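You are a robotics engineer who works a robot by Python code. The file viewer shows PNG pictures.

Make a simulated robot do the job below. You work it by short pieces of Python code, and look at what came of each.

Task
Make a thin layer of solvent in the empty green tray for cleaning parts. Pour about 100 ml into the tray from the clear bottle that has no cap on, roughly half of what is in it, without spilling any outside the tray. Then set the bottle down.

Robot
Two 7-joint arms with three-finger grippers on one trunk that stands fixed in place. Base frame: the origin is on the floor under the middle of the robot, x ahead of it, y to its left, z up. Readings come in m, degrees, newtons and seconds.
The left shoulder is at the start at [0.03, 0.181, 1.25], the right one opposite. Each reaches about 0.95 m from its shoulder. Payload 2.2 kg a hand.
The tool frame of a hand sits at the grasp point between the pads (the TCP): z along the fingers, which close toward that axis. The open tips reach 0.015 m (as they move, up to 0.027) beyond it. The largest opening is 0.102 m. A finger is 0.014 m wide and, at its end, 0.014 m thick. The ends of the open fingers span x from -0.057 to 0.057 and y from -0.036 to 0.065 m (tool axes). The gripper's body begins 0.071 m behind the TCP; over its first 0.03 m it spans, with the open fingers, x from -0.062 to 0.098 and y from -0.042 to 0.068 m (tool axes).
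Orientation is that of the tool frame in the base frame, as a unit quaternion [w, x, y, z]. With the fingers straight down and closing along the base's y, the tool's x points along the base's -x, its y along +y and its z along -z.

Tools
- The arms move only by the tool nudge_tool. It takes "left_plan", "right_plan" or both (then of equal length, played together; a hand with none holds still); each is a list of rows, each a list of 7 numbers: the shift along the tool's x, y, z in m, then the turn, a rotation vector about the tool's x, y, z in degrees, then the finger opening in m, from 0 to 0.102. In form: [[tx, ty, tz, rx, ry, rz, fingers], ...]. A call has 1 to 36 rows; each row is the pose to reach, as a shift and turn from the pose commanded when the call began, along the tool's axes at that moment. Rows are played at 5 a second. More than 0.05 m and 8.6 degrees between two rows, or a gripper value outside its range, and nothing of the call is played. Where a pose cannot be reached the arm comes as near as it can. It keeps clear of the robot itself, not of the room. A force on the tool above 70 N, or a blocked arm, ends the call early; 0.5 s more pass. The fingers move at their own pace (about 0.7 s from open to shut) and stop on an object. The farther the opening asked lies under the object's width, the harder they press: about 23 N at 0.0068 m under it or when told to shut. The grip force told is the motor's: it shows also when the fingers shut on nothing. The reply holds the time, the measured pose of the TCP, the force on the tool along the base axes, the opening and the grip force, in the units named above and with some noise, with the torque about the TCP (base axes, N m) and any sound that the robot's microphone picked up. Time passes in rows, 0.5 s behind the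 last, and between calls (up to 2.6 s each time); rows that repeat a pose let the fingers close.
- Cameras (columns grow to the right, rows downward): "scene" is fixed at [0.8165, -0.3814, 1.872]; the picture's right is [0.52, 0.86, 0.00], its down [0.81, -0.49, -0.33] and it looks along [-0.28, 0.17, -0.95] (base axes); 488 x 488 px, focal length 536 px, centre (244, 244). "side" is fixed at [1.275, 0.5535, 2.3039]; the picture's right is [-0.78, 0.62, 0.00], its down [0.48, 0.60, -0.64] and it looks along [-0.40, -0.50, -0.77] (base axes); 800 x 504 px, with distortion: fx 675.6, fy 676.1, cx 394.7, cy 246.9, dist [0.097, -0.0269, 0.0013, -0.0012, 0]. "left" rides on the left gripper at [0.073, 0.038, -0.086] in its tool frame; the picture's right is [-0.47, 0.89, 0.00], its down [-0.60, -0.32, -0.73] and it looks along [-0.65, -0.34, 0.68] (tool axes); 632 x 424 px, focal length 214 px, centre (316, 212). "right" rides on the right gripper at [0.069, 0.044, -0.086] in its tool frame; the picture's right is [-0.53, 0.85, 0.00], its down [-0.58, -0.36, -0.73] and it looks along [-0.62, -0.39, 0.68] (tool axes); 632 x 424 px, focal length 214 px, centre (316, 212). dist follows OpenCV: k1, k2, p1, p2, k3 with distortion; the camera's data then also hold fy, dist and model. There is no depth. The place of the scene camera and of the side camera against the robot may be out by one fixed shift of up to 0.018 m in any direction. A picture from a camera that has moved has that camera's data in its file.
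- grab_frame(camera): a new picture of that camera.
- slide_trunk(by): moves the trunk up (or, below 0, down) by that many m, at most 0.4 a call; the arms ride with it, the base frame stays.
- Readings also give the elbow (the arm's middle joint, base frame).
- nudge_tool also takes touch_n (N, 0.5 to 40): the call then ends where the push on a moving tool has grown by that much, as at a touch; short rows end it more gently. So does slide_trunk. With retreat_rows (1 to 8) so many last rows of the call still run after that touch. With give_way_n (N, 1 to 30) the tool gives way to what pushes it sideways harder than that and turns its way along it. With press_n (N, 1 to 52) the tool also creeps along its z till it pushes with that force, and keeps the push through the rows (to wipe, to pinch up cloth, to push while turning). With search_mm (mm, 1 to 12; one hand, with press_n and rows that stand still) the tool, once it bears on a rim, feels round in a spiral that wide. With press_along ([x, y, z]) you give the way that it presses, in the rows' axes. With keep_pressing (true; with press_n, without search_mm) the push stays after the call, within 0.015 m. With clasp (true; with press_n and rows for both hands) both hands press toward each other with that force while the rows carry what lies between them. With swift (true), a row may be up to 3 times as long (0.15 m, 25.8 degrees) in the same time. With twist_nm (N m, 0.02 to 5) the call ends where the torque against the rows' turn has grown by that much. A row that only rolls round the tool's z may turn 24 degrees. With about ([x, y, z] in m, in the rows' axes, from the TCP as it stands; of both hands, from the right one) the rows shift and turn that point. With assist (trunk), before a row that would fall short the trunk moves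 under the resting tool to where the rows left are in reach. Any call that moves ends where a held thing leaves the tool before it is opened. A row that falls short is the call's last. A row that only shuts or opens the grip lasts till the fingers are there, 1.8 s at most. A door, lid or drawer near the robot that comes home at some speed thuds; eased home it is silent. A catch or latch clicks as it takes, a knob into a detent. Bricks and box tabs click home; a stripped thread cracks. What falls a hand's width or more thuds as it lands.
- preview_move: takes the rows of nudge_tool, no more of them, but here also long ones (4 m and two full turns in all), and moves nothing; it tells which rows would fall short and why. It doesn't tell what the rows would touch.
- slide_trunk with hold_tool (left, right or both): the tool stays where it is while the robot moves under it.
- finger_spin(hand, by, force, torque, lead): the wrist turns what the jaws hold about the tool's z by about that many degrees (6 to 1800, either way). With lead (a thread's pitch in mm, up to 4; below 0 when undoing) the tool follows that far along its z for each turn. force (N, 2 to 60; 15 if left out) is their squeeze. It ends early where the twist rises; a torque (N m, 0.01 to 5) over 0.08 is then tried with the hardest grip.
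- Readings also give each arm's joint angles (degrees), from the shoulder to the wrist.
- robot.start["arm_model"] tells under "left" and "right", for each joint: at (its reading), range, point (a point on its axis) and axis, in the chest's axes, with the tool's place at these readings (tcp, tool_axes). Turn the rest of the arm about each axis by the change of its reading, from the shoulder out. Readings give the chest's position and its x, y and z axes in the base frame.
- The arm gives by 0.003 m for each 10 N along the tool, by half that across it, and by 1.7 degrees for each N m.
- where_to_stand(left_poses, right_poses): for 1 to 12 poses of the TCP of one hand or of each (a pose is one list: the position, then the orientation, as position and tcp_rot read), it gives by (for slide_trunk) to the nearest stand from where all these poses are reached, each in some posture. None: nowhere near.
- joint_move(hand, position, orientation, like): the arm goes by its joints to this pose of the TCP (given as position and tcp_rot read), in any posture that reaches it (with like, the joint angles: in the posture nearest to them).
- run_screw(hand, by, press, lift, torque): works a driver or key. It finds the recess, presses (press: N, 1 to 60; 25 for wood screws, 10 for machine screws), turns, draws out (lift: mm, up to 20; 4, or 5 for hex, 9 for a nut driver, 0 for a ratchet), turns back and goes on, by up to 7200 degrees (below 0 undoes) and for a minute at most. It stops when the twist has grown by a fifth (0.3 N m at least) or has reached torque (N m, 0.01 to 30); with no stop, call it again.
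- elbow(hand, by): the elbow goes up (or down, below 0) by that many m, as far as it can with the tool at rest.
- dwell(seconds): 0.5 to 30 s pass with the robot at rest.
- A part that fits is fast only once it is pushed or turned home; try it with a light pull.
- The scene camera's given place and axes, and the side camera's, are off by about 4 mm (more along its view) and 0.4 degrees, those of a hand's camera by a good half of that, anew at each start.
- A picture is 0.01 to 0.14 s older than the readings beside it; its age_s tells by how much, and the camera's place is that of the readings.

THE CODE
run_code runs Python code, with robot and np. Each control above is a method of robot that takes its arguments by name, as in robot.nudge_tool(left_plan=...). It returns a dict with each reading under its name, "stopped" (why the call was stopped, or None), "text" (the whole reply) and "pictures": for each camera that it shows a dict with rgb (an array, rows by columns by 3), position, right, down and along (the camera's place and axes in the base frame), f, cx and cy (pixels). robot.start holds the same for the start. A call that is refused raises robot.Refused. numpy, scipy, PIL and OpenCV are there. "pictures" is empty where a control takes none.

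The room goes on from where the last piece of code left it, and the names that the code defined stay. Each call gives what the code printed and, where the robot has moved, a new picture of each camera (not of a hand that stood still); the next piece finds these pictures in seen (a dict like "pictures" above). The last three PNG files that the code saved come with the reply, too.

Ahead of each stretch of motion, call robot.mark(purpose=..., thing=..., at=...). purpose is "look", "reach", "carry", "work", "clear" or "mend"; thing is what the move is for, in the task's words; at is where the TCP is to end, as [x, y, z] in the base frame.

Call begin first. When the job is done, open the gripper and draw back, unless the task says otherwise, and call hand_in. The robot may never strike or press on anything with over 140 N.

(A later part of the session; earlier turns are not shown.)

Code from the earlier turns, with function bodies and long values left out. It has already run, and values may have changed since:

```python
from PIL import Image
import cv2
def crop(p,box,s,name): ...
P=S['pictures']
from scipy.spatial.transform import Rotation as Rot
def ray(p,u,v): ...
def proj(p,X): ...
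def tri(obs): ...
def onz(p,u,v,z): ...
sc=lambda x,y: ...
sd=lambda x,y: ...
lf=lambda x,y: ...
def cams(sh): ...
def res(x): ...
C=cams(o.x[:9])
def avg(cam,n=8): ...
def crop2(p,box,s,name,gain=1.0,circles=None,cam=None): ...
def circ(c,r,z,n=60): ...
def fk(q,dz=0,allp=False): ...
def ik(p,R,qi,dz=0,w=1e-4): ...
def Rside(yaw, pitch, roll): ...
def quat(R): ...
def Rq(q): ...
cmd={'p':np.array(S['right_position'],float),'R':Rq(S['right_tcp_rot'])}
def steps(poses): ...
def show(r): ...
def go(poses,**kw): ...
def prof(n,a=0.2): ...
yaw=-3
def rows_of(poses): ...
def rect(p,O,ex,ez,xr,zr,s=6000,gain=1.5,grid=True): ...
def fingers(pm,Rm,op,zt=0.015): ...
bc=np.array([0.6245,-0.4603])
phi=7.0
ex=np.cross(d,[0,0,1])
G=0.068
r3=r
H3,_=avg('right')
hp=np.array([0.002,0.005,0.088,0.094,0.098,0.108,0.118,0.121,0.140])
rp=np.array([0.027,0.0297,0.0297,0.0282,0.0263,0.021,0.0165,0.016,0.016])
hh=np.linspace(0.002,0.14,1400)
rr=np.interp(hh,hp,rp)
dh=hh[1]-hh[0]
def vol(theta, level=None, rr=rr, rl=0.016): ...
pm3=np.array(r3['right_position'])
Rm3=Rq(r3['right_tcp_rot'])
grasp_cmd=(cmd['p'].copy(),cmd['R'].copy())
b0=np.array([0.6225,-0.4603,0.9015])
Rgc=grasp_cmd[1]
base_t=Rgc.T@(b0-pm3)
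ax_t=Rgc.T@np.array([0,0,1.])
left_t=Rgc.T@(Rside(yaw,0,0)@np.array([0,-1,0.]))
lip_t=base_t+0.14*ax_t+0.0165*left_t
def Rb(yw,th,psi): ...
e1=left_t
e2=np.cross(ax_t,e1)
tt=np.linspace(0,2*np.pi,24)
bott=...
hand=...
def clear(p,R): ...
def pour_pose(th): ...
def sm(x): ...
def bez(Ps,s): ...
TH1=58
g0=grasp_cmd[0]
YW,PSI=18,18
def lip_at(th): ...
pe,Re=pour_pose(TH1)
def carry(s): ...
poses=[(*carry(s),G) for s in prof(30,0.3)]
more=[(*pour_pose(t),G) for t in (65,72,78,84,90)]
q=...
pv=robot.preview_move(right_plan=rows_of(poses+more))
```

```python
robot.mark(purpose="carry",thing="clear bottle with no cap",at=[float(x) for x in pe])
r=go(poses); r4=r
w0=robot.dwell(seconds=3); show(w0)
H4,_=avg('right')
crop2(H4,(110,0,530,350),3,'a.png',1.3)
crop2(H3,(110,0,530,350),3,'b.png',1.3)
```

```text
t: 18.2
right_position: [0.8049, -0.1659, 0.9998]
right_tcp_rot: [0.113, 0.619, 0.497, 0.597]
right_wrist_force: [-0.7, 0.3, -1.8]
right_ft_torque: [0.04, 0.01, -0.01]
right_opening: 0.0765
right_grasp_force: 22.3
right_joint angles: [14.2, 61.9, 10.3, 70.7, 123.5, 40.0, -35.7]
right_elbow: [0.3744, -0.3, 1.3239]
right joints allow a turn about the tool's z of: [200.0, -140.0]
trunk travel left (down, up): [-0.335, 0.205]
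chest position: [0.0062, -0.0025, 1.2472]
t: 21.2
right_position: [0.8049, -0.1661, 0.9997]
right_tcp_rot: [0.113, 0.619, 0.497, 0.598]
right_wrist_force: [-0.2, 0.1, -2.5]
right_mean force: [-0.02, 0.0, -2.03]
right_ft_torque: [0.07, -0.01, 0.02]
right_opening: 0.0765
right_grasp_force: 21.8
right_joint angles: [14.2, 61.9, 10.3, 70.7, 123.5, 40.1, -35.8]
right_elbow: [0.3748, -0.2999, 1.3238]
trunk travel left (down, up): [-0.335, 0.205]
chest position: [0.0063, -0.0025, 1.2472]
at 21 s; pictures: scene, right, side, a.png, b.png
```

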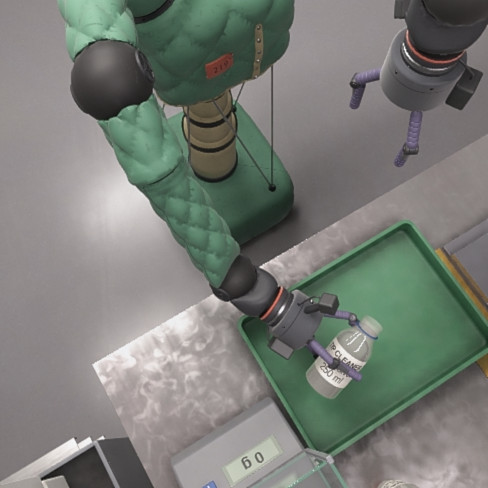

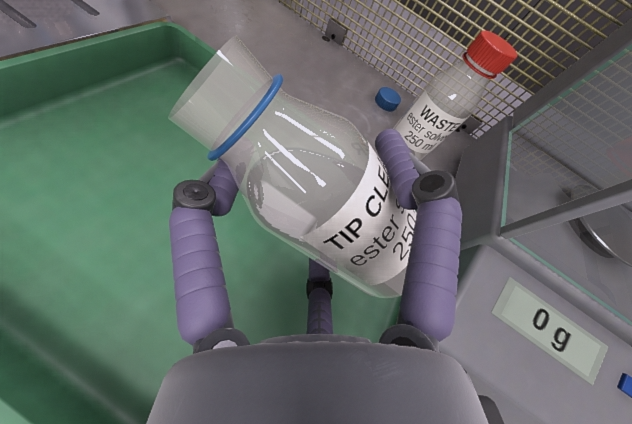

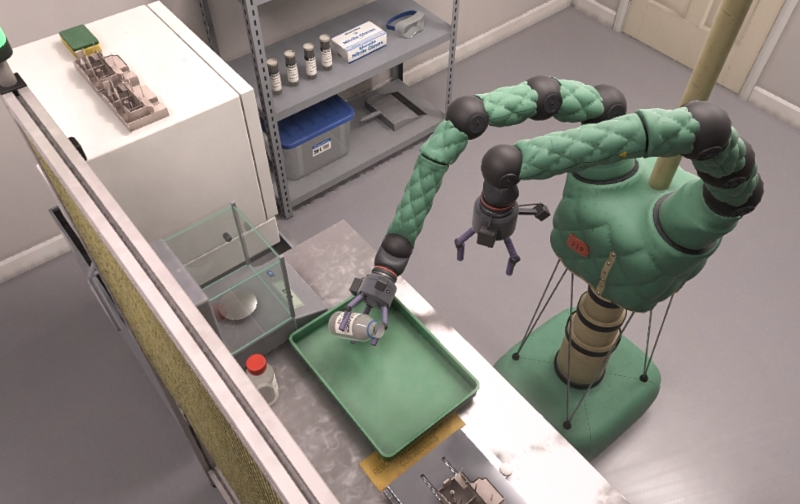

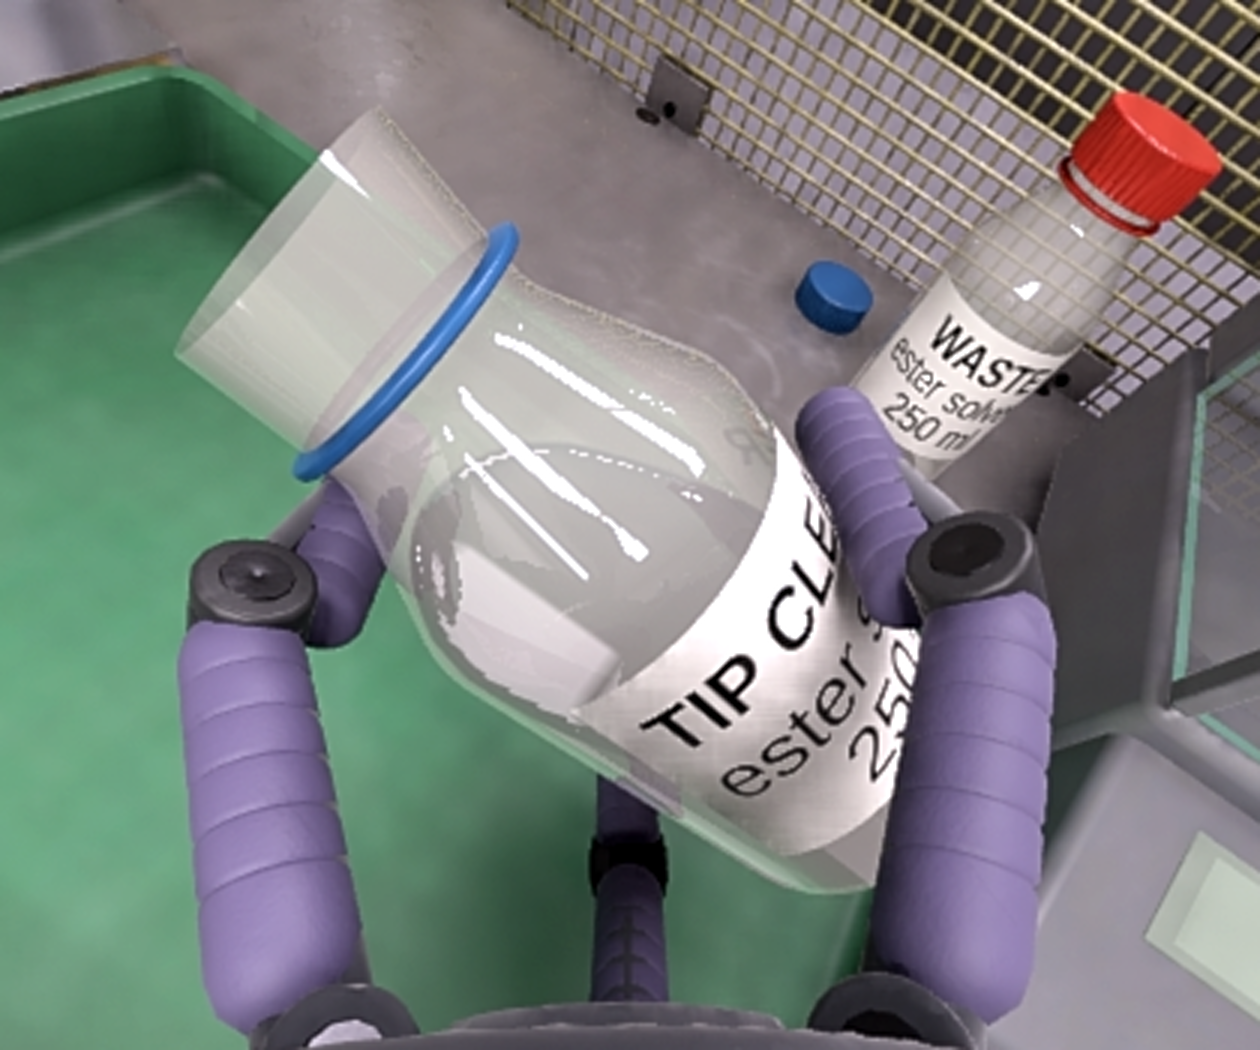

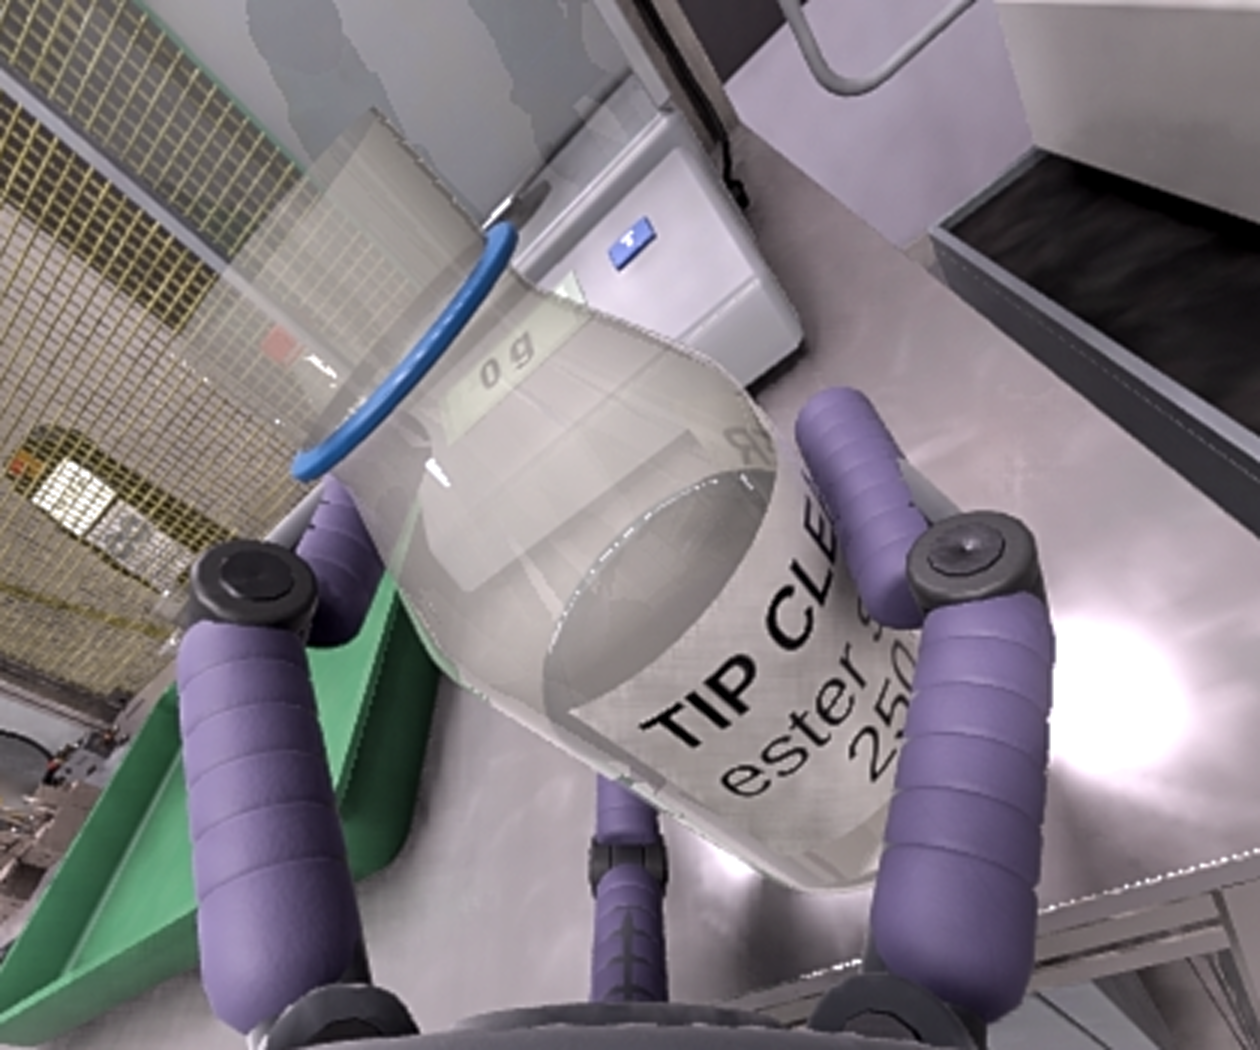

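```python
robot.mark(purpose="work",thing="pour solvent from the clear bottle into the green tray",at=[float(x) for x in pour_pose(86)[0]])
ths=[59,61,63.5,66,68.5,70.5,72.3,73.8,75,76,77,77.8,78.6,79.3,80,80.5,80.8,81]
r=go([(*pour_pose(t),G) for t in ths]); r5=r
crop2(r['pictures']['right'],(0,0,530,424),2,'a.png',1.3)
crop(r['pictures']['scene'],(280,260,440,420),6,'b.png')
w1=robot.dwell(seconds=1.5); print(w1['right_mean force'])
w1=robot.dwell(seconds=2.5); show(w1)
```

```text
t: 25.1
right_position: [0.8065, -0.1731, 0.9842]
right_tcp_rot: [0.259, 0.549, 0.592, 0.531]
right_wrist_force: [-0.1, -0.2, -1.5]
right_ft_torque: [0.05, 0.01, 0.0]
right_opening: 0.076
right_grasp_force: 21.8
right_joint angles: [12.9, 59.9, 15.8, 68.9, 136.6, 36.8, -67.9]
right_elbow: [0.3737, -0.2911, 1.3242]
right joints allow a turn about the tool's z of: [240.0, -110.0]
trunk travel left (down, up): [-0.335, 0.205]
chest position: [0.0062, -0.0024, 1.2472]
Traceback (most recent call last):
  File "code20", line 5, in <module>
    crop2(r['pictures']['right'],(0,0,530,424),2,'a.png',1.3)
          ~~~~~~~~~~~~~^^^^^^^^^
KeyError: 'right'
at 25 s; pictures: scene, right, side
```

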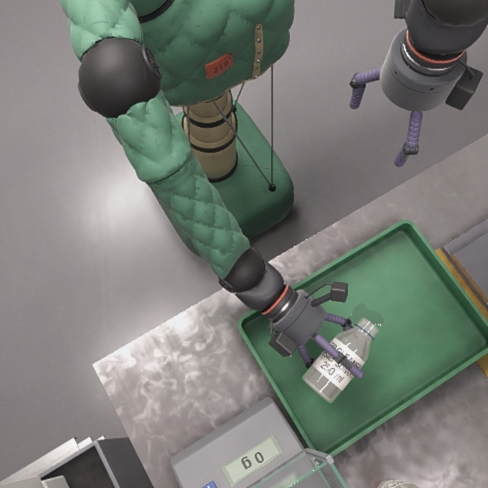

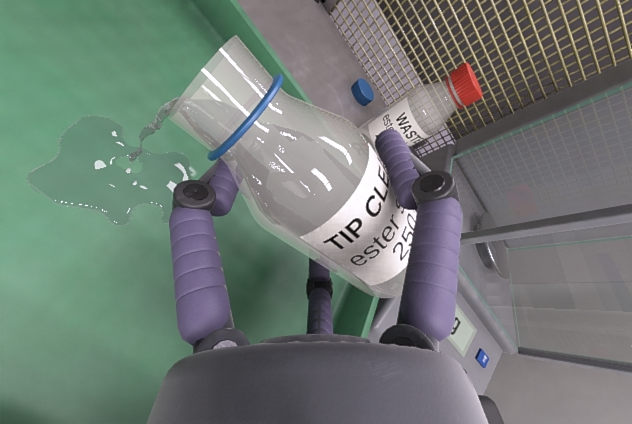

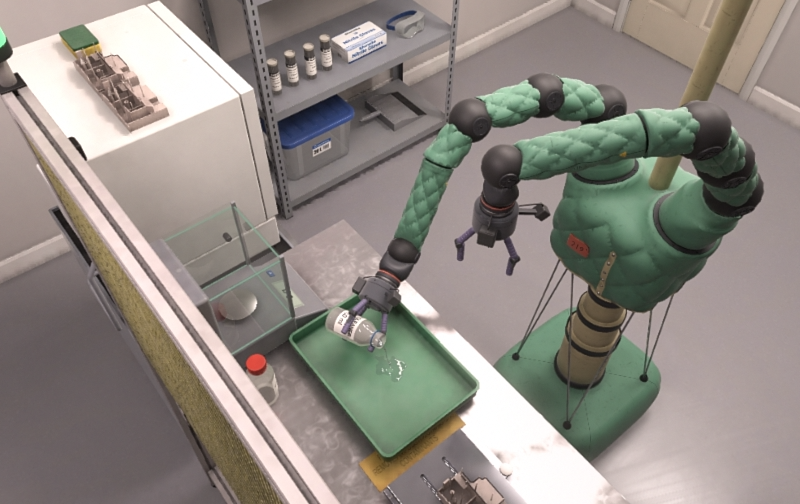

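```python
w1=robot.dwell(seconds=2.5); show(w1)
H5,_=avg('right',2)
crop2(H5,(0,0,450,350),3,'a.png',1.5)
```

```text
t: 30.2
right_position: [0.8065, -0.1732, 0.9845]
right_tcp_rot: [0.259, 0.549, 0.592, 0.531]
right_wrist_force: [0.5, -0.4, -2.1]
right_mean force: [0.05, 0.12, -1.74]
right_ft_torque: [0.04, 0.01, 0.01]
right_opening: 0.076
right_grasp_force: 21.4
right_joint angles: [12.9, 59.9, 15.8, 68.9, 136.6, 36.8, -67.9]
right_elbow: [0.3737, -0.2911, 1.3242]
trunk travel left (down, up): [-0.335, 0.205]
chest position: [0.0062, -0.0024, 1.2472]
at 30 s; pictures: scene, side, a.png
```

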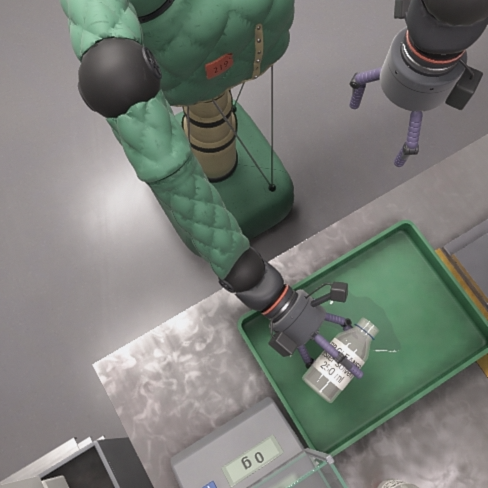

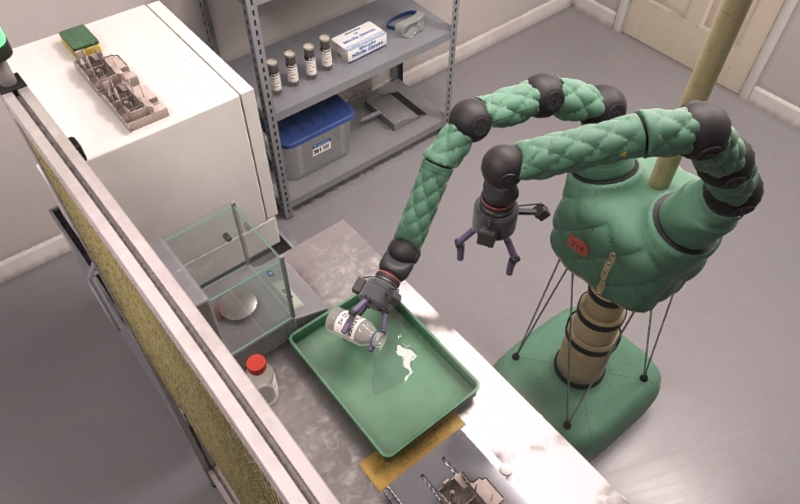

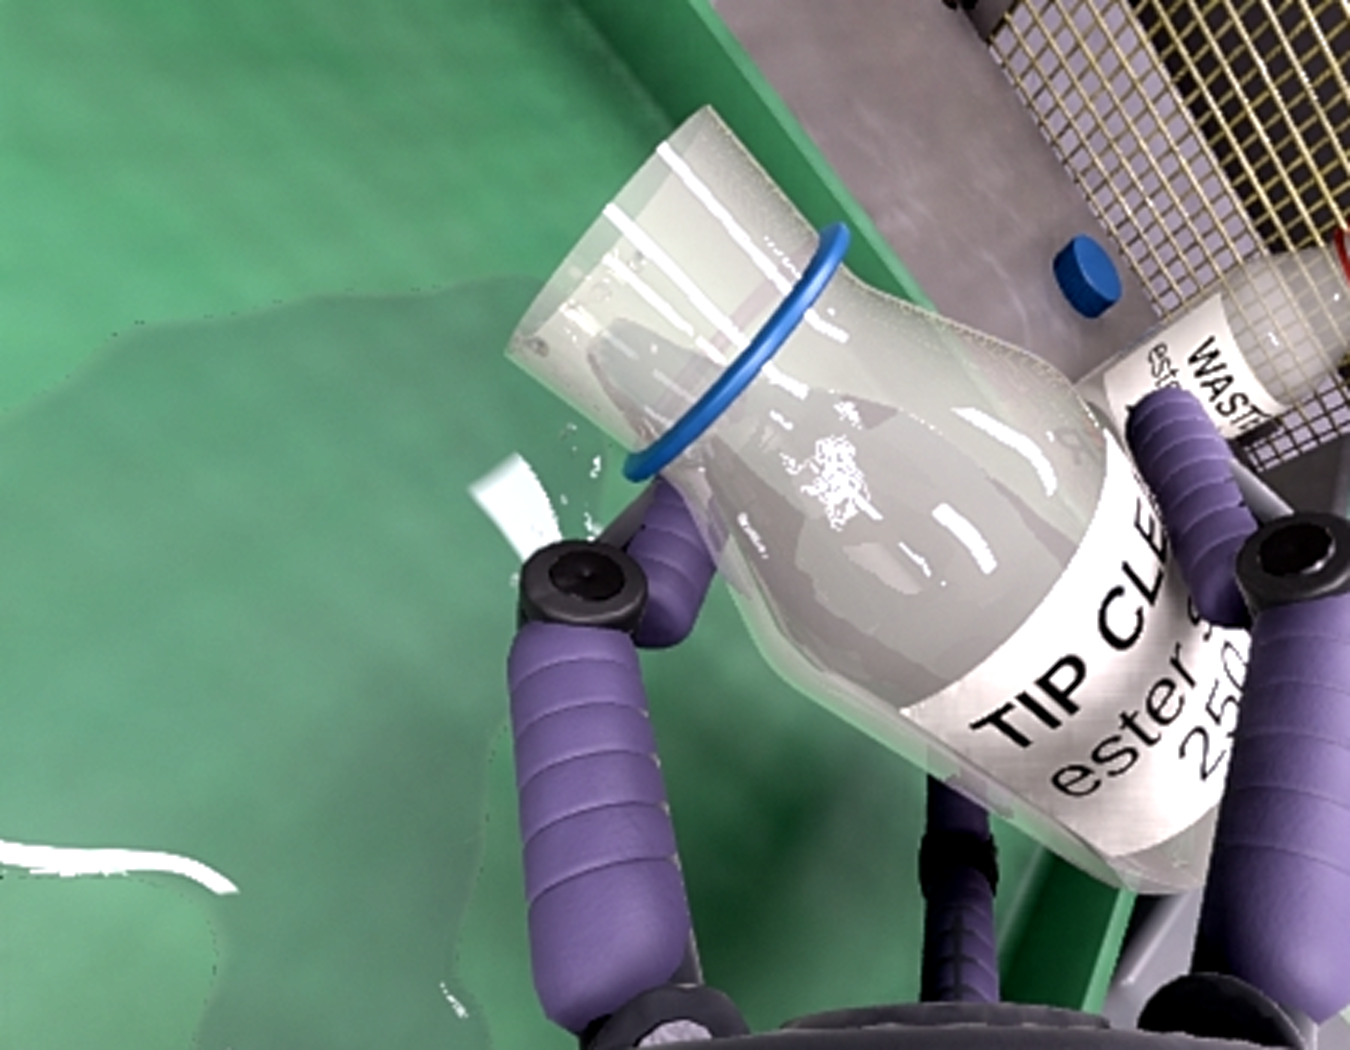

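```python
axm=Rm3.T@np.array([0,0,1.])
tilt=lambda r:np.degrees(np.arccos((Rq(r['right_tcp_rot'])@axm)[2]))
print(tilt(w1))
ths=81+5.5*prof(12,0.2)
r=go([(*pour_pose(t),G) for t in ths]); r6=r
Hs=robot.grab_frame(camera='right')['pictures']['right']
crop2(Hs,(0,0,450,350),3,'b.png',1.3)
w=robot.dwell(seconds=2.5); print(w['right_mean force'])
w2=robot.dwell(seconds=4); show(w2); print(tilt(w2))
H6,_=avg('right',2)
crop2(H6,(0,0,450,350),3,'a.png',1.3)
```

```text
80.8473237391991
t: 33.0
right_position: [0.8087, -0.1737, 0.9828]
right_tcp_rot: [0.292, 0.53, 0.613, 0.509]
right_wrist_force: [-0.4, -0.6, -2.1]
right_ft_torque: [-0.01, 0.02, -0.03]
right_opening: 0.076
right_grasp_force: 22.1
right_joint angles: [12.4, 59.4, 17.2, 68.3, 140.2, 36.3, -76.1]
right_elbow: [0.3739, -0.2879, 1.3181]
right joints allow a turn about the tool's z of: [250.0, -100.0]
trunk travel left (down, up): [-0.335, 0.205]
chest position: [0.0062, -0.0024, 1.2472]
[0.03, 0.07, -1.67]
t: 40.1
right_position: [0.8087, -0.1739, 0.9827]
right_tcp_rot: [0.292, 0.53, 0.613, 0.509]
right_wrist_force: [-0.6, 0.6, -1.1]
right_mean force: [-0.11, -0.1, -1.47]
right_ft_torque: [-0.01, 0.01, 0.01]
right_opening: 0.076
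right_grasp_force: 21.3
right_joint angles: [12.4, 59.4, 17.1, 68.2, 140.3, 36.3, -76.1]
right_elbow: [0.3739, -0.2879, 1.3181]
trunk travel left (down, up): [-0.335, 0.205]
chest position: [0.0062, -0.0024, 1.2472]
86.41753345628373
at 40 s; pictures: scene, right, side, b.png, a.png
```

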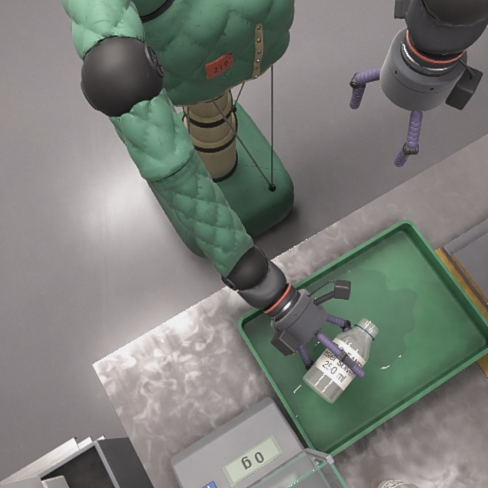

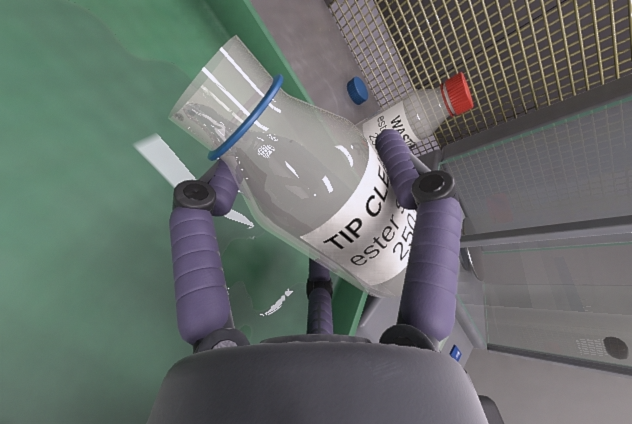

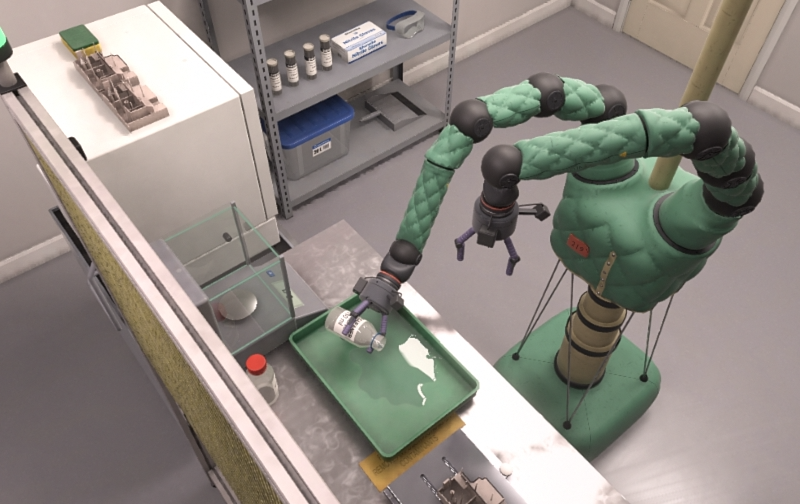

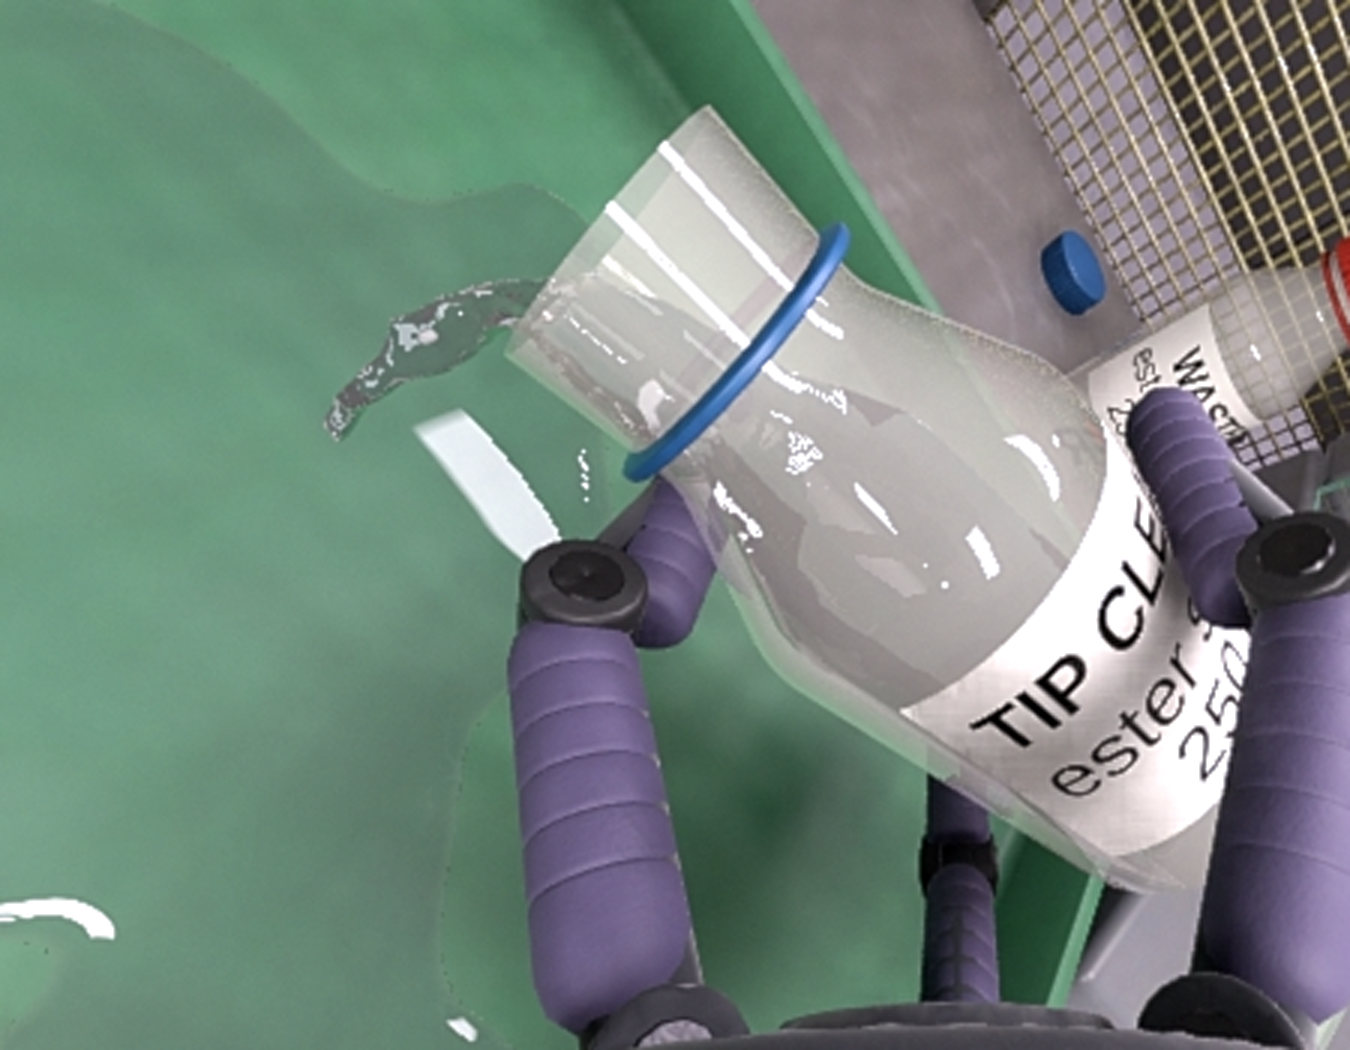

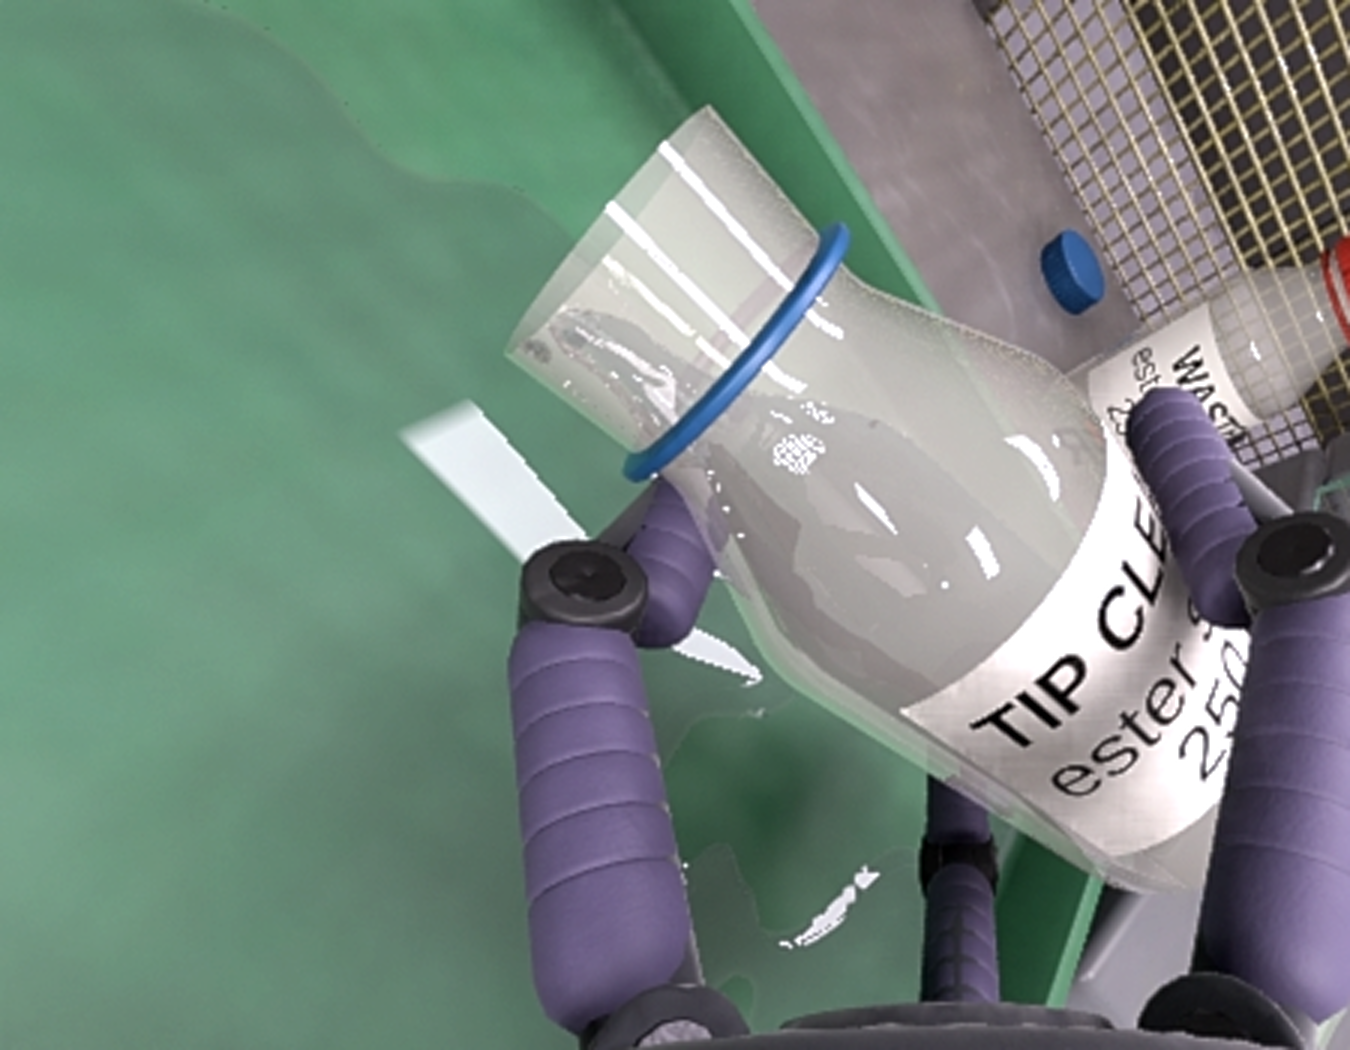

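```python
H6,_=avg('right',8)
def camR(p): return np.c_[p['right'],p['down'],p['along']]
# bottle in the hand camera's frame (from the upright grasp)
dd=np.r_[bc,0]-np.r_[H3['position'][:2],0]; D0=np.linalg.norm(dd); dd=dd-0.0011*ex; dd/=np.linalg.norm(dd)
bw=np.r_[H3['position'][:2],0]+dd*0.0889; bw[2]=H3['position'][2]-0.1302
print(H3['position'],bw)
b_c=camR(H3).T@(bw-H3['position']); a_c=camR(H3).T@np.array([0,0,1.])
def bframe(H):
    b=H['position']+camR(H)@b_c; a=camR(H)@a_c; a/=np.linalg.norm(a)
    d=b-H['position']; d-=a*(d@a); d/=np.linalg.norm(d); return b,a,np.cross(d,a),d
ims=[]
for H in (H4,H5,H6):
    b,a,e,d=bframe(H); print(np.degrees(np.arccos(a[2])))
    ims.append(rect(H,b,e,a,(-0.045,0.045),(-0.06,0.15),s=6000,gain=2.2))
Image.fromarray(np.hstack(ims)).save('a.png')
```

```text
[ 0.5374 -0.4991  1.0347] [ 0.61818441 -0.46199085  0.9045    ]
57.90442502720561
80.50790368364652
86.15552062543263
at 40 s; pictures: a.png
```

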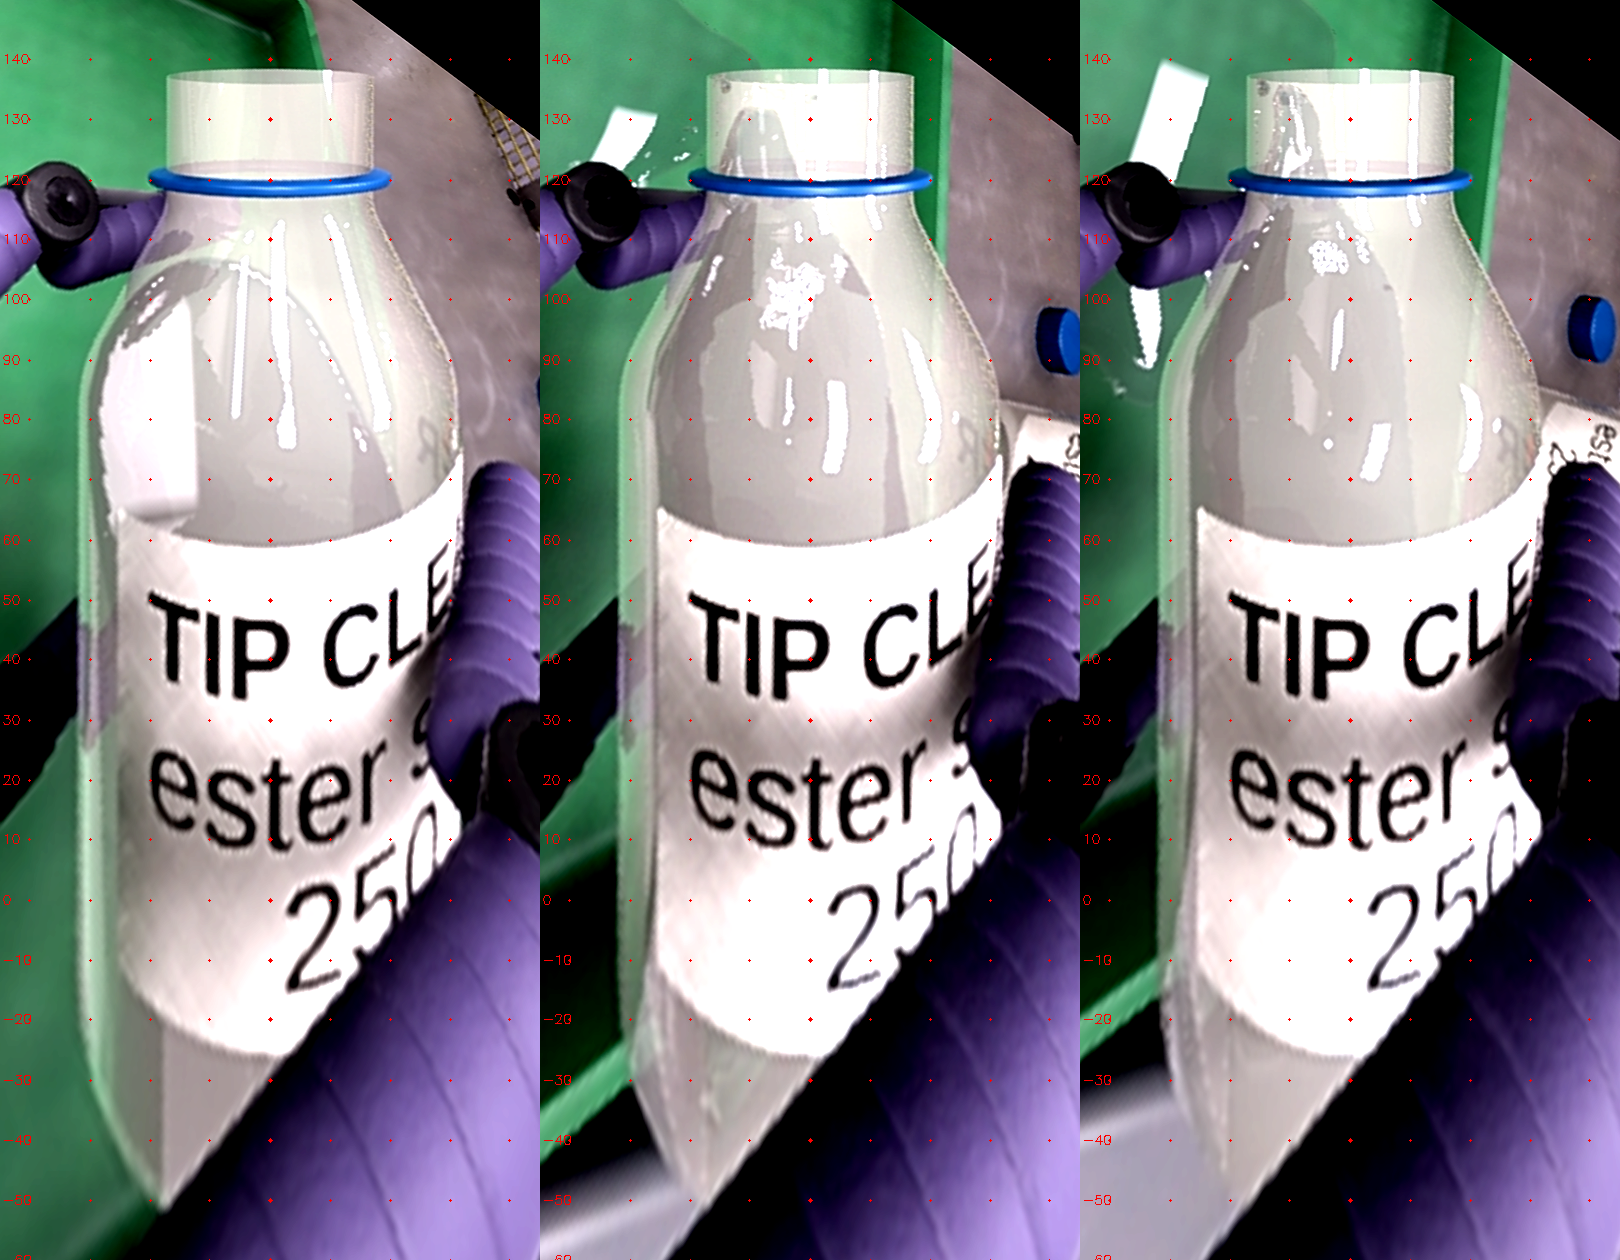

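```python
hp=np.array([0.002,0.005,0.086,0.091,0.095,0.105,0.114,0.118,0.137]); rp=np.array([0.026,0.0285,0.0285,0.0275,0.026,0.0208,0.0165,0.0155,0.0155])
hh=np.linspace(0.002,0.137,1400); rr=np.interp(hh,hp,rp); dh=hh[1]-hh[0]
def vol(theta,level=None):
    t=np.radians(max(theta,1e-3))
    if level is None: level=0.137*np.cos(t)-0.0155*np.sin(t)
    a=np.clip((level-hh*np.cos(t))/np.sin(t)/rr,-1,1)
    return float(np.sum(rr**2*(np.pi/2+np.arcsin(a)+a*np.sqrt(1-a*a)))*dh*1e6)
from scipy.optimize import brentq
print('V0',vol(0,0.066),[(t,round(vol(t))) for t in (74,76,78,80.7,86.3,88,89,90,91)])
def contour(H,V):
    b,a,e,d=bframe(H); th=np.degrees(np.arccos(a[2])); t=np.radians(th)
    L=brentq(lambda l:vol(th,l)-V,-0.04,0.14)
    u=np.array([0,0,1.])-a*a[2]; u/=np.linalg.norm(u); w=np.cross(a,u)
    x=(L-hh*np.cos(t))/np.sin(t); m=np.abs(x)<rr; y=np.sqrt(rr[m]**2-x[m]**2)
    A=b+np.outer(hh[m],a)+np.outer(x[m],u)
    return np.r_[A+np.outer(y,w),(A-np.outer(y,w))[::-1]]
def torect(H,X,xr,zr,s):
    b,a,e,d=bframe(H); o=H['position']; k=((b-o)@d)/((X-o)@d); Y=o+(X-o)*k[:,None]-b
    return np.c_[(Y@e-xr[0])*s,(zr[1]-Y@a)*s]
ims=[]
for H,Vs in ((H4,(145,165,185)),(H5,(110,130,150)),(H6,(70,90,110))):
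    b,a,e,d=bframe(H); xr=(-0.035,0.035); zr=(0.04,0.145); s=8000
    im=rect(H,b,e,a,xr,zr,s=s,gain=3,grid=False)
    for V,col in zip(Vs,((255,0,0),(0,160,0),(0,0,255))):
        uv=torect(H,contour(H,V),xr,zr,s)
        for p in uv[::14]: cv2.circle(im,(int(p[0]),int(p[1])),1,col,-1)
    ims.append(im)
Image.fromarray(np.hstack(ims)).save('a.png')
SC6,_=avg('scene'); SD6,_=avg('side'); L6,_=avg('left')
def top(p,c=None,z=0.905):
    q=dict(p)
    if c: q['position']=C[c]['position']
    return rect(q,np.array([0,0,z]),np.array([0,-1.,0]),np.array([1.,0,0]),(-0.12,0.32),(0.63,0.96),s=1800,gain=2.2,grid=False)
Image.fromarray(np.vstack([np.hstack([top(SC6,'scene'),top(SD6,'side')]),np.hstack([top(L6),top(P['left'])])])).save('b.png')
```

```text
V0 162.8296681139463 [(74, 177), (76, 160), (78, 143), (80.7, 119), (86.3, 71), (88, 57), (89, 50), (90, 42), (91, 35)]
at 40 s; pictures: a.png, b.png
```

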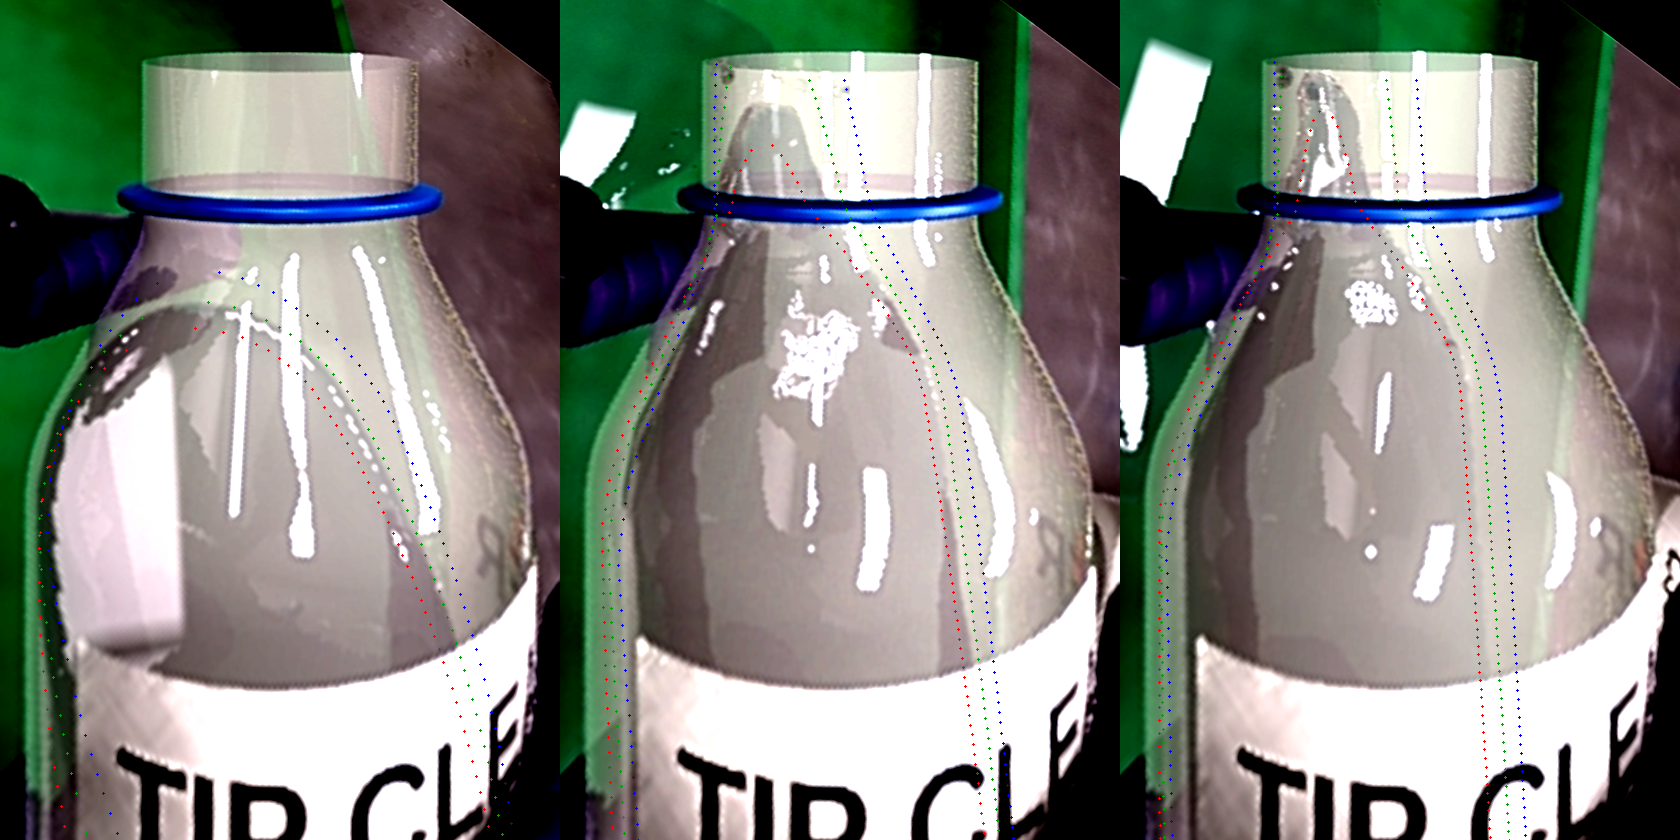

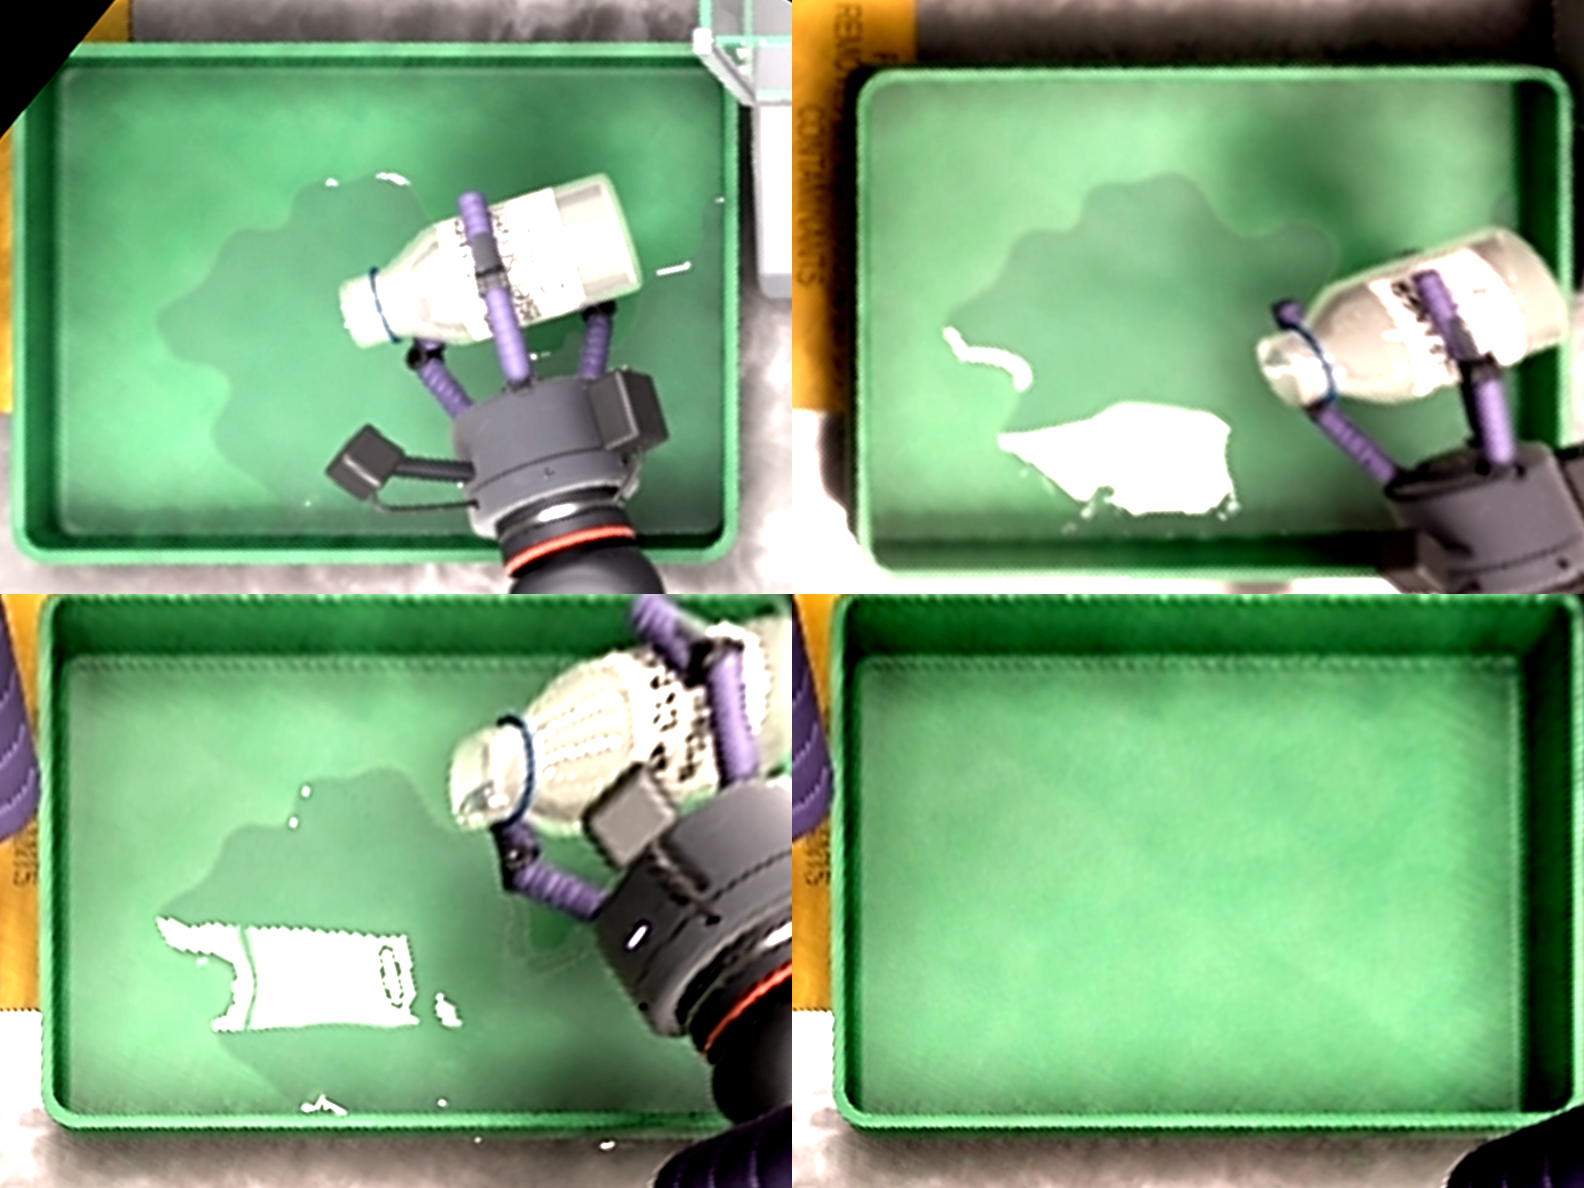

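```python
TH2=88.8
ths=86.5+(TH2-86.5)*prof(6,0.2)
r=go([(*pour_pose(t),G) for t in ths]); r7=r
w=robot.dwell(seconds=2); print(w['right_mean force'])
w3=robot.dwell(seconds=5); show(w3); print(tilt(w3))
H7,_=avg('right',8)
ims=[]
for H,Vs in ((H6,(50,70,90)),(H7,(50,70,90))):
    b,a,e,d=bframe(H); xr=(-0.035,0.035); zr=(0.04,0.145); s=9000
    im=rect(H,b,e,a,xr,zr,s=s,gain=3,grid=False)
    for V,col in zip(Vs,((255,0,0),(0,160,0),(0,0,255))):
        uv=torect(H,contour(H,V),xr,zr,s)
        for p in uv[::14]: cv2.circle(im,(int(p[0]),int(p[1])),1,col,-1)
    ims.append(im)
Image.fromarray(np.hstack(ims)).save('a.png')
SC7,_=avg('scene'); SD7,_=avg('side')
Image.fromarray(np.vstack([np.hstack([top(SC6,'scene'),top(SD6,'side')]),np.hstack([top(SC7,'scene'),top(SD7,'side')])])).save('b.png')
```

```text
t: 41.7
right_position: [0.8072, -0.175, 0.9843]
right_tcp_rot: [0.306, 0.52, 0.62, 0.502]
right_wrist_force: [-0.9, 0.2, -1.4]
right_ft_torque: [-0.01, -0.02, 0.02]
right_opening: 0.076
right_grasp_force: 20.9
right_joint angles: [12.2, 58.9, 17.9, 68.3, 142.0, 36.6, -79.7]
right_elbow: [0.3774, -0.2872, 1.321]
right joints allow a turn about the tool's z of: [250.0, -120.0]
trunk travel left (down, up): [-0.335, 0.205]
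chest position: [0.0061, -0.0024, 1.2472]
[-0.08, 0.03, -1.41]
t: 48.7
right_position: [0.8074, -0.1752, 0.9838]
right_tcp_rot: [0.306, 0.52, 0.62, 0.501]
right_wrist_force: [0.2, 0.6, -2.3]
right_mean force: [0.11, -0.03, -1.2]
right_ft_torque: [0.0, 0.03, 0.03]
right_opening: 0.076
right_grasp_force: 21.1
right_joint angles: [12.2, 59.0, 17.9, 68.2, 142.0, 36.6, -79.7]
right_elbow: [0.3774, -0.2872, 1.321]
trunk travel left (down, up): [-0.335, 0.205]
chest position: [0.0061, -0.0024, 1.2472]
88.72869748973096
at 49 s; pictures: scene, side, a.png, b.png
```

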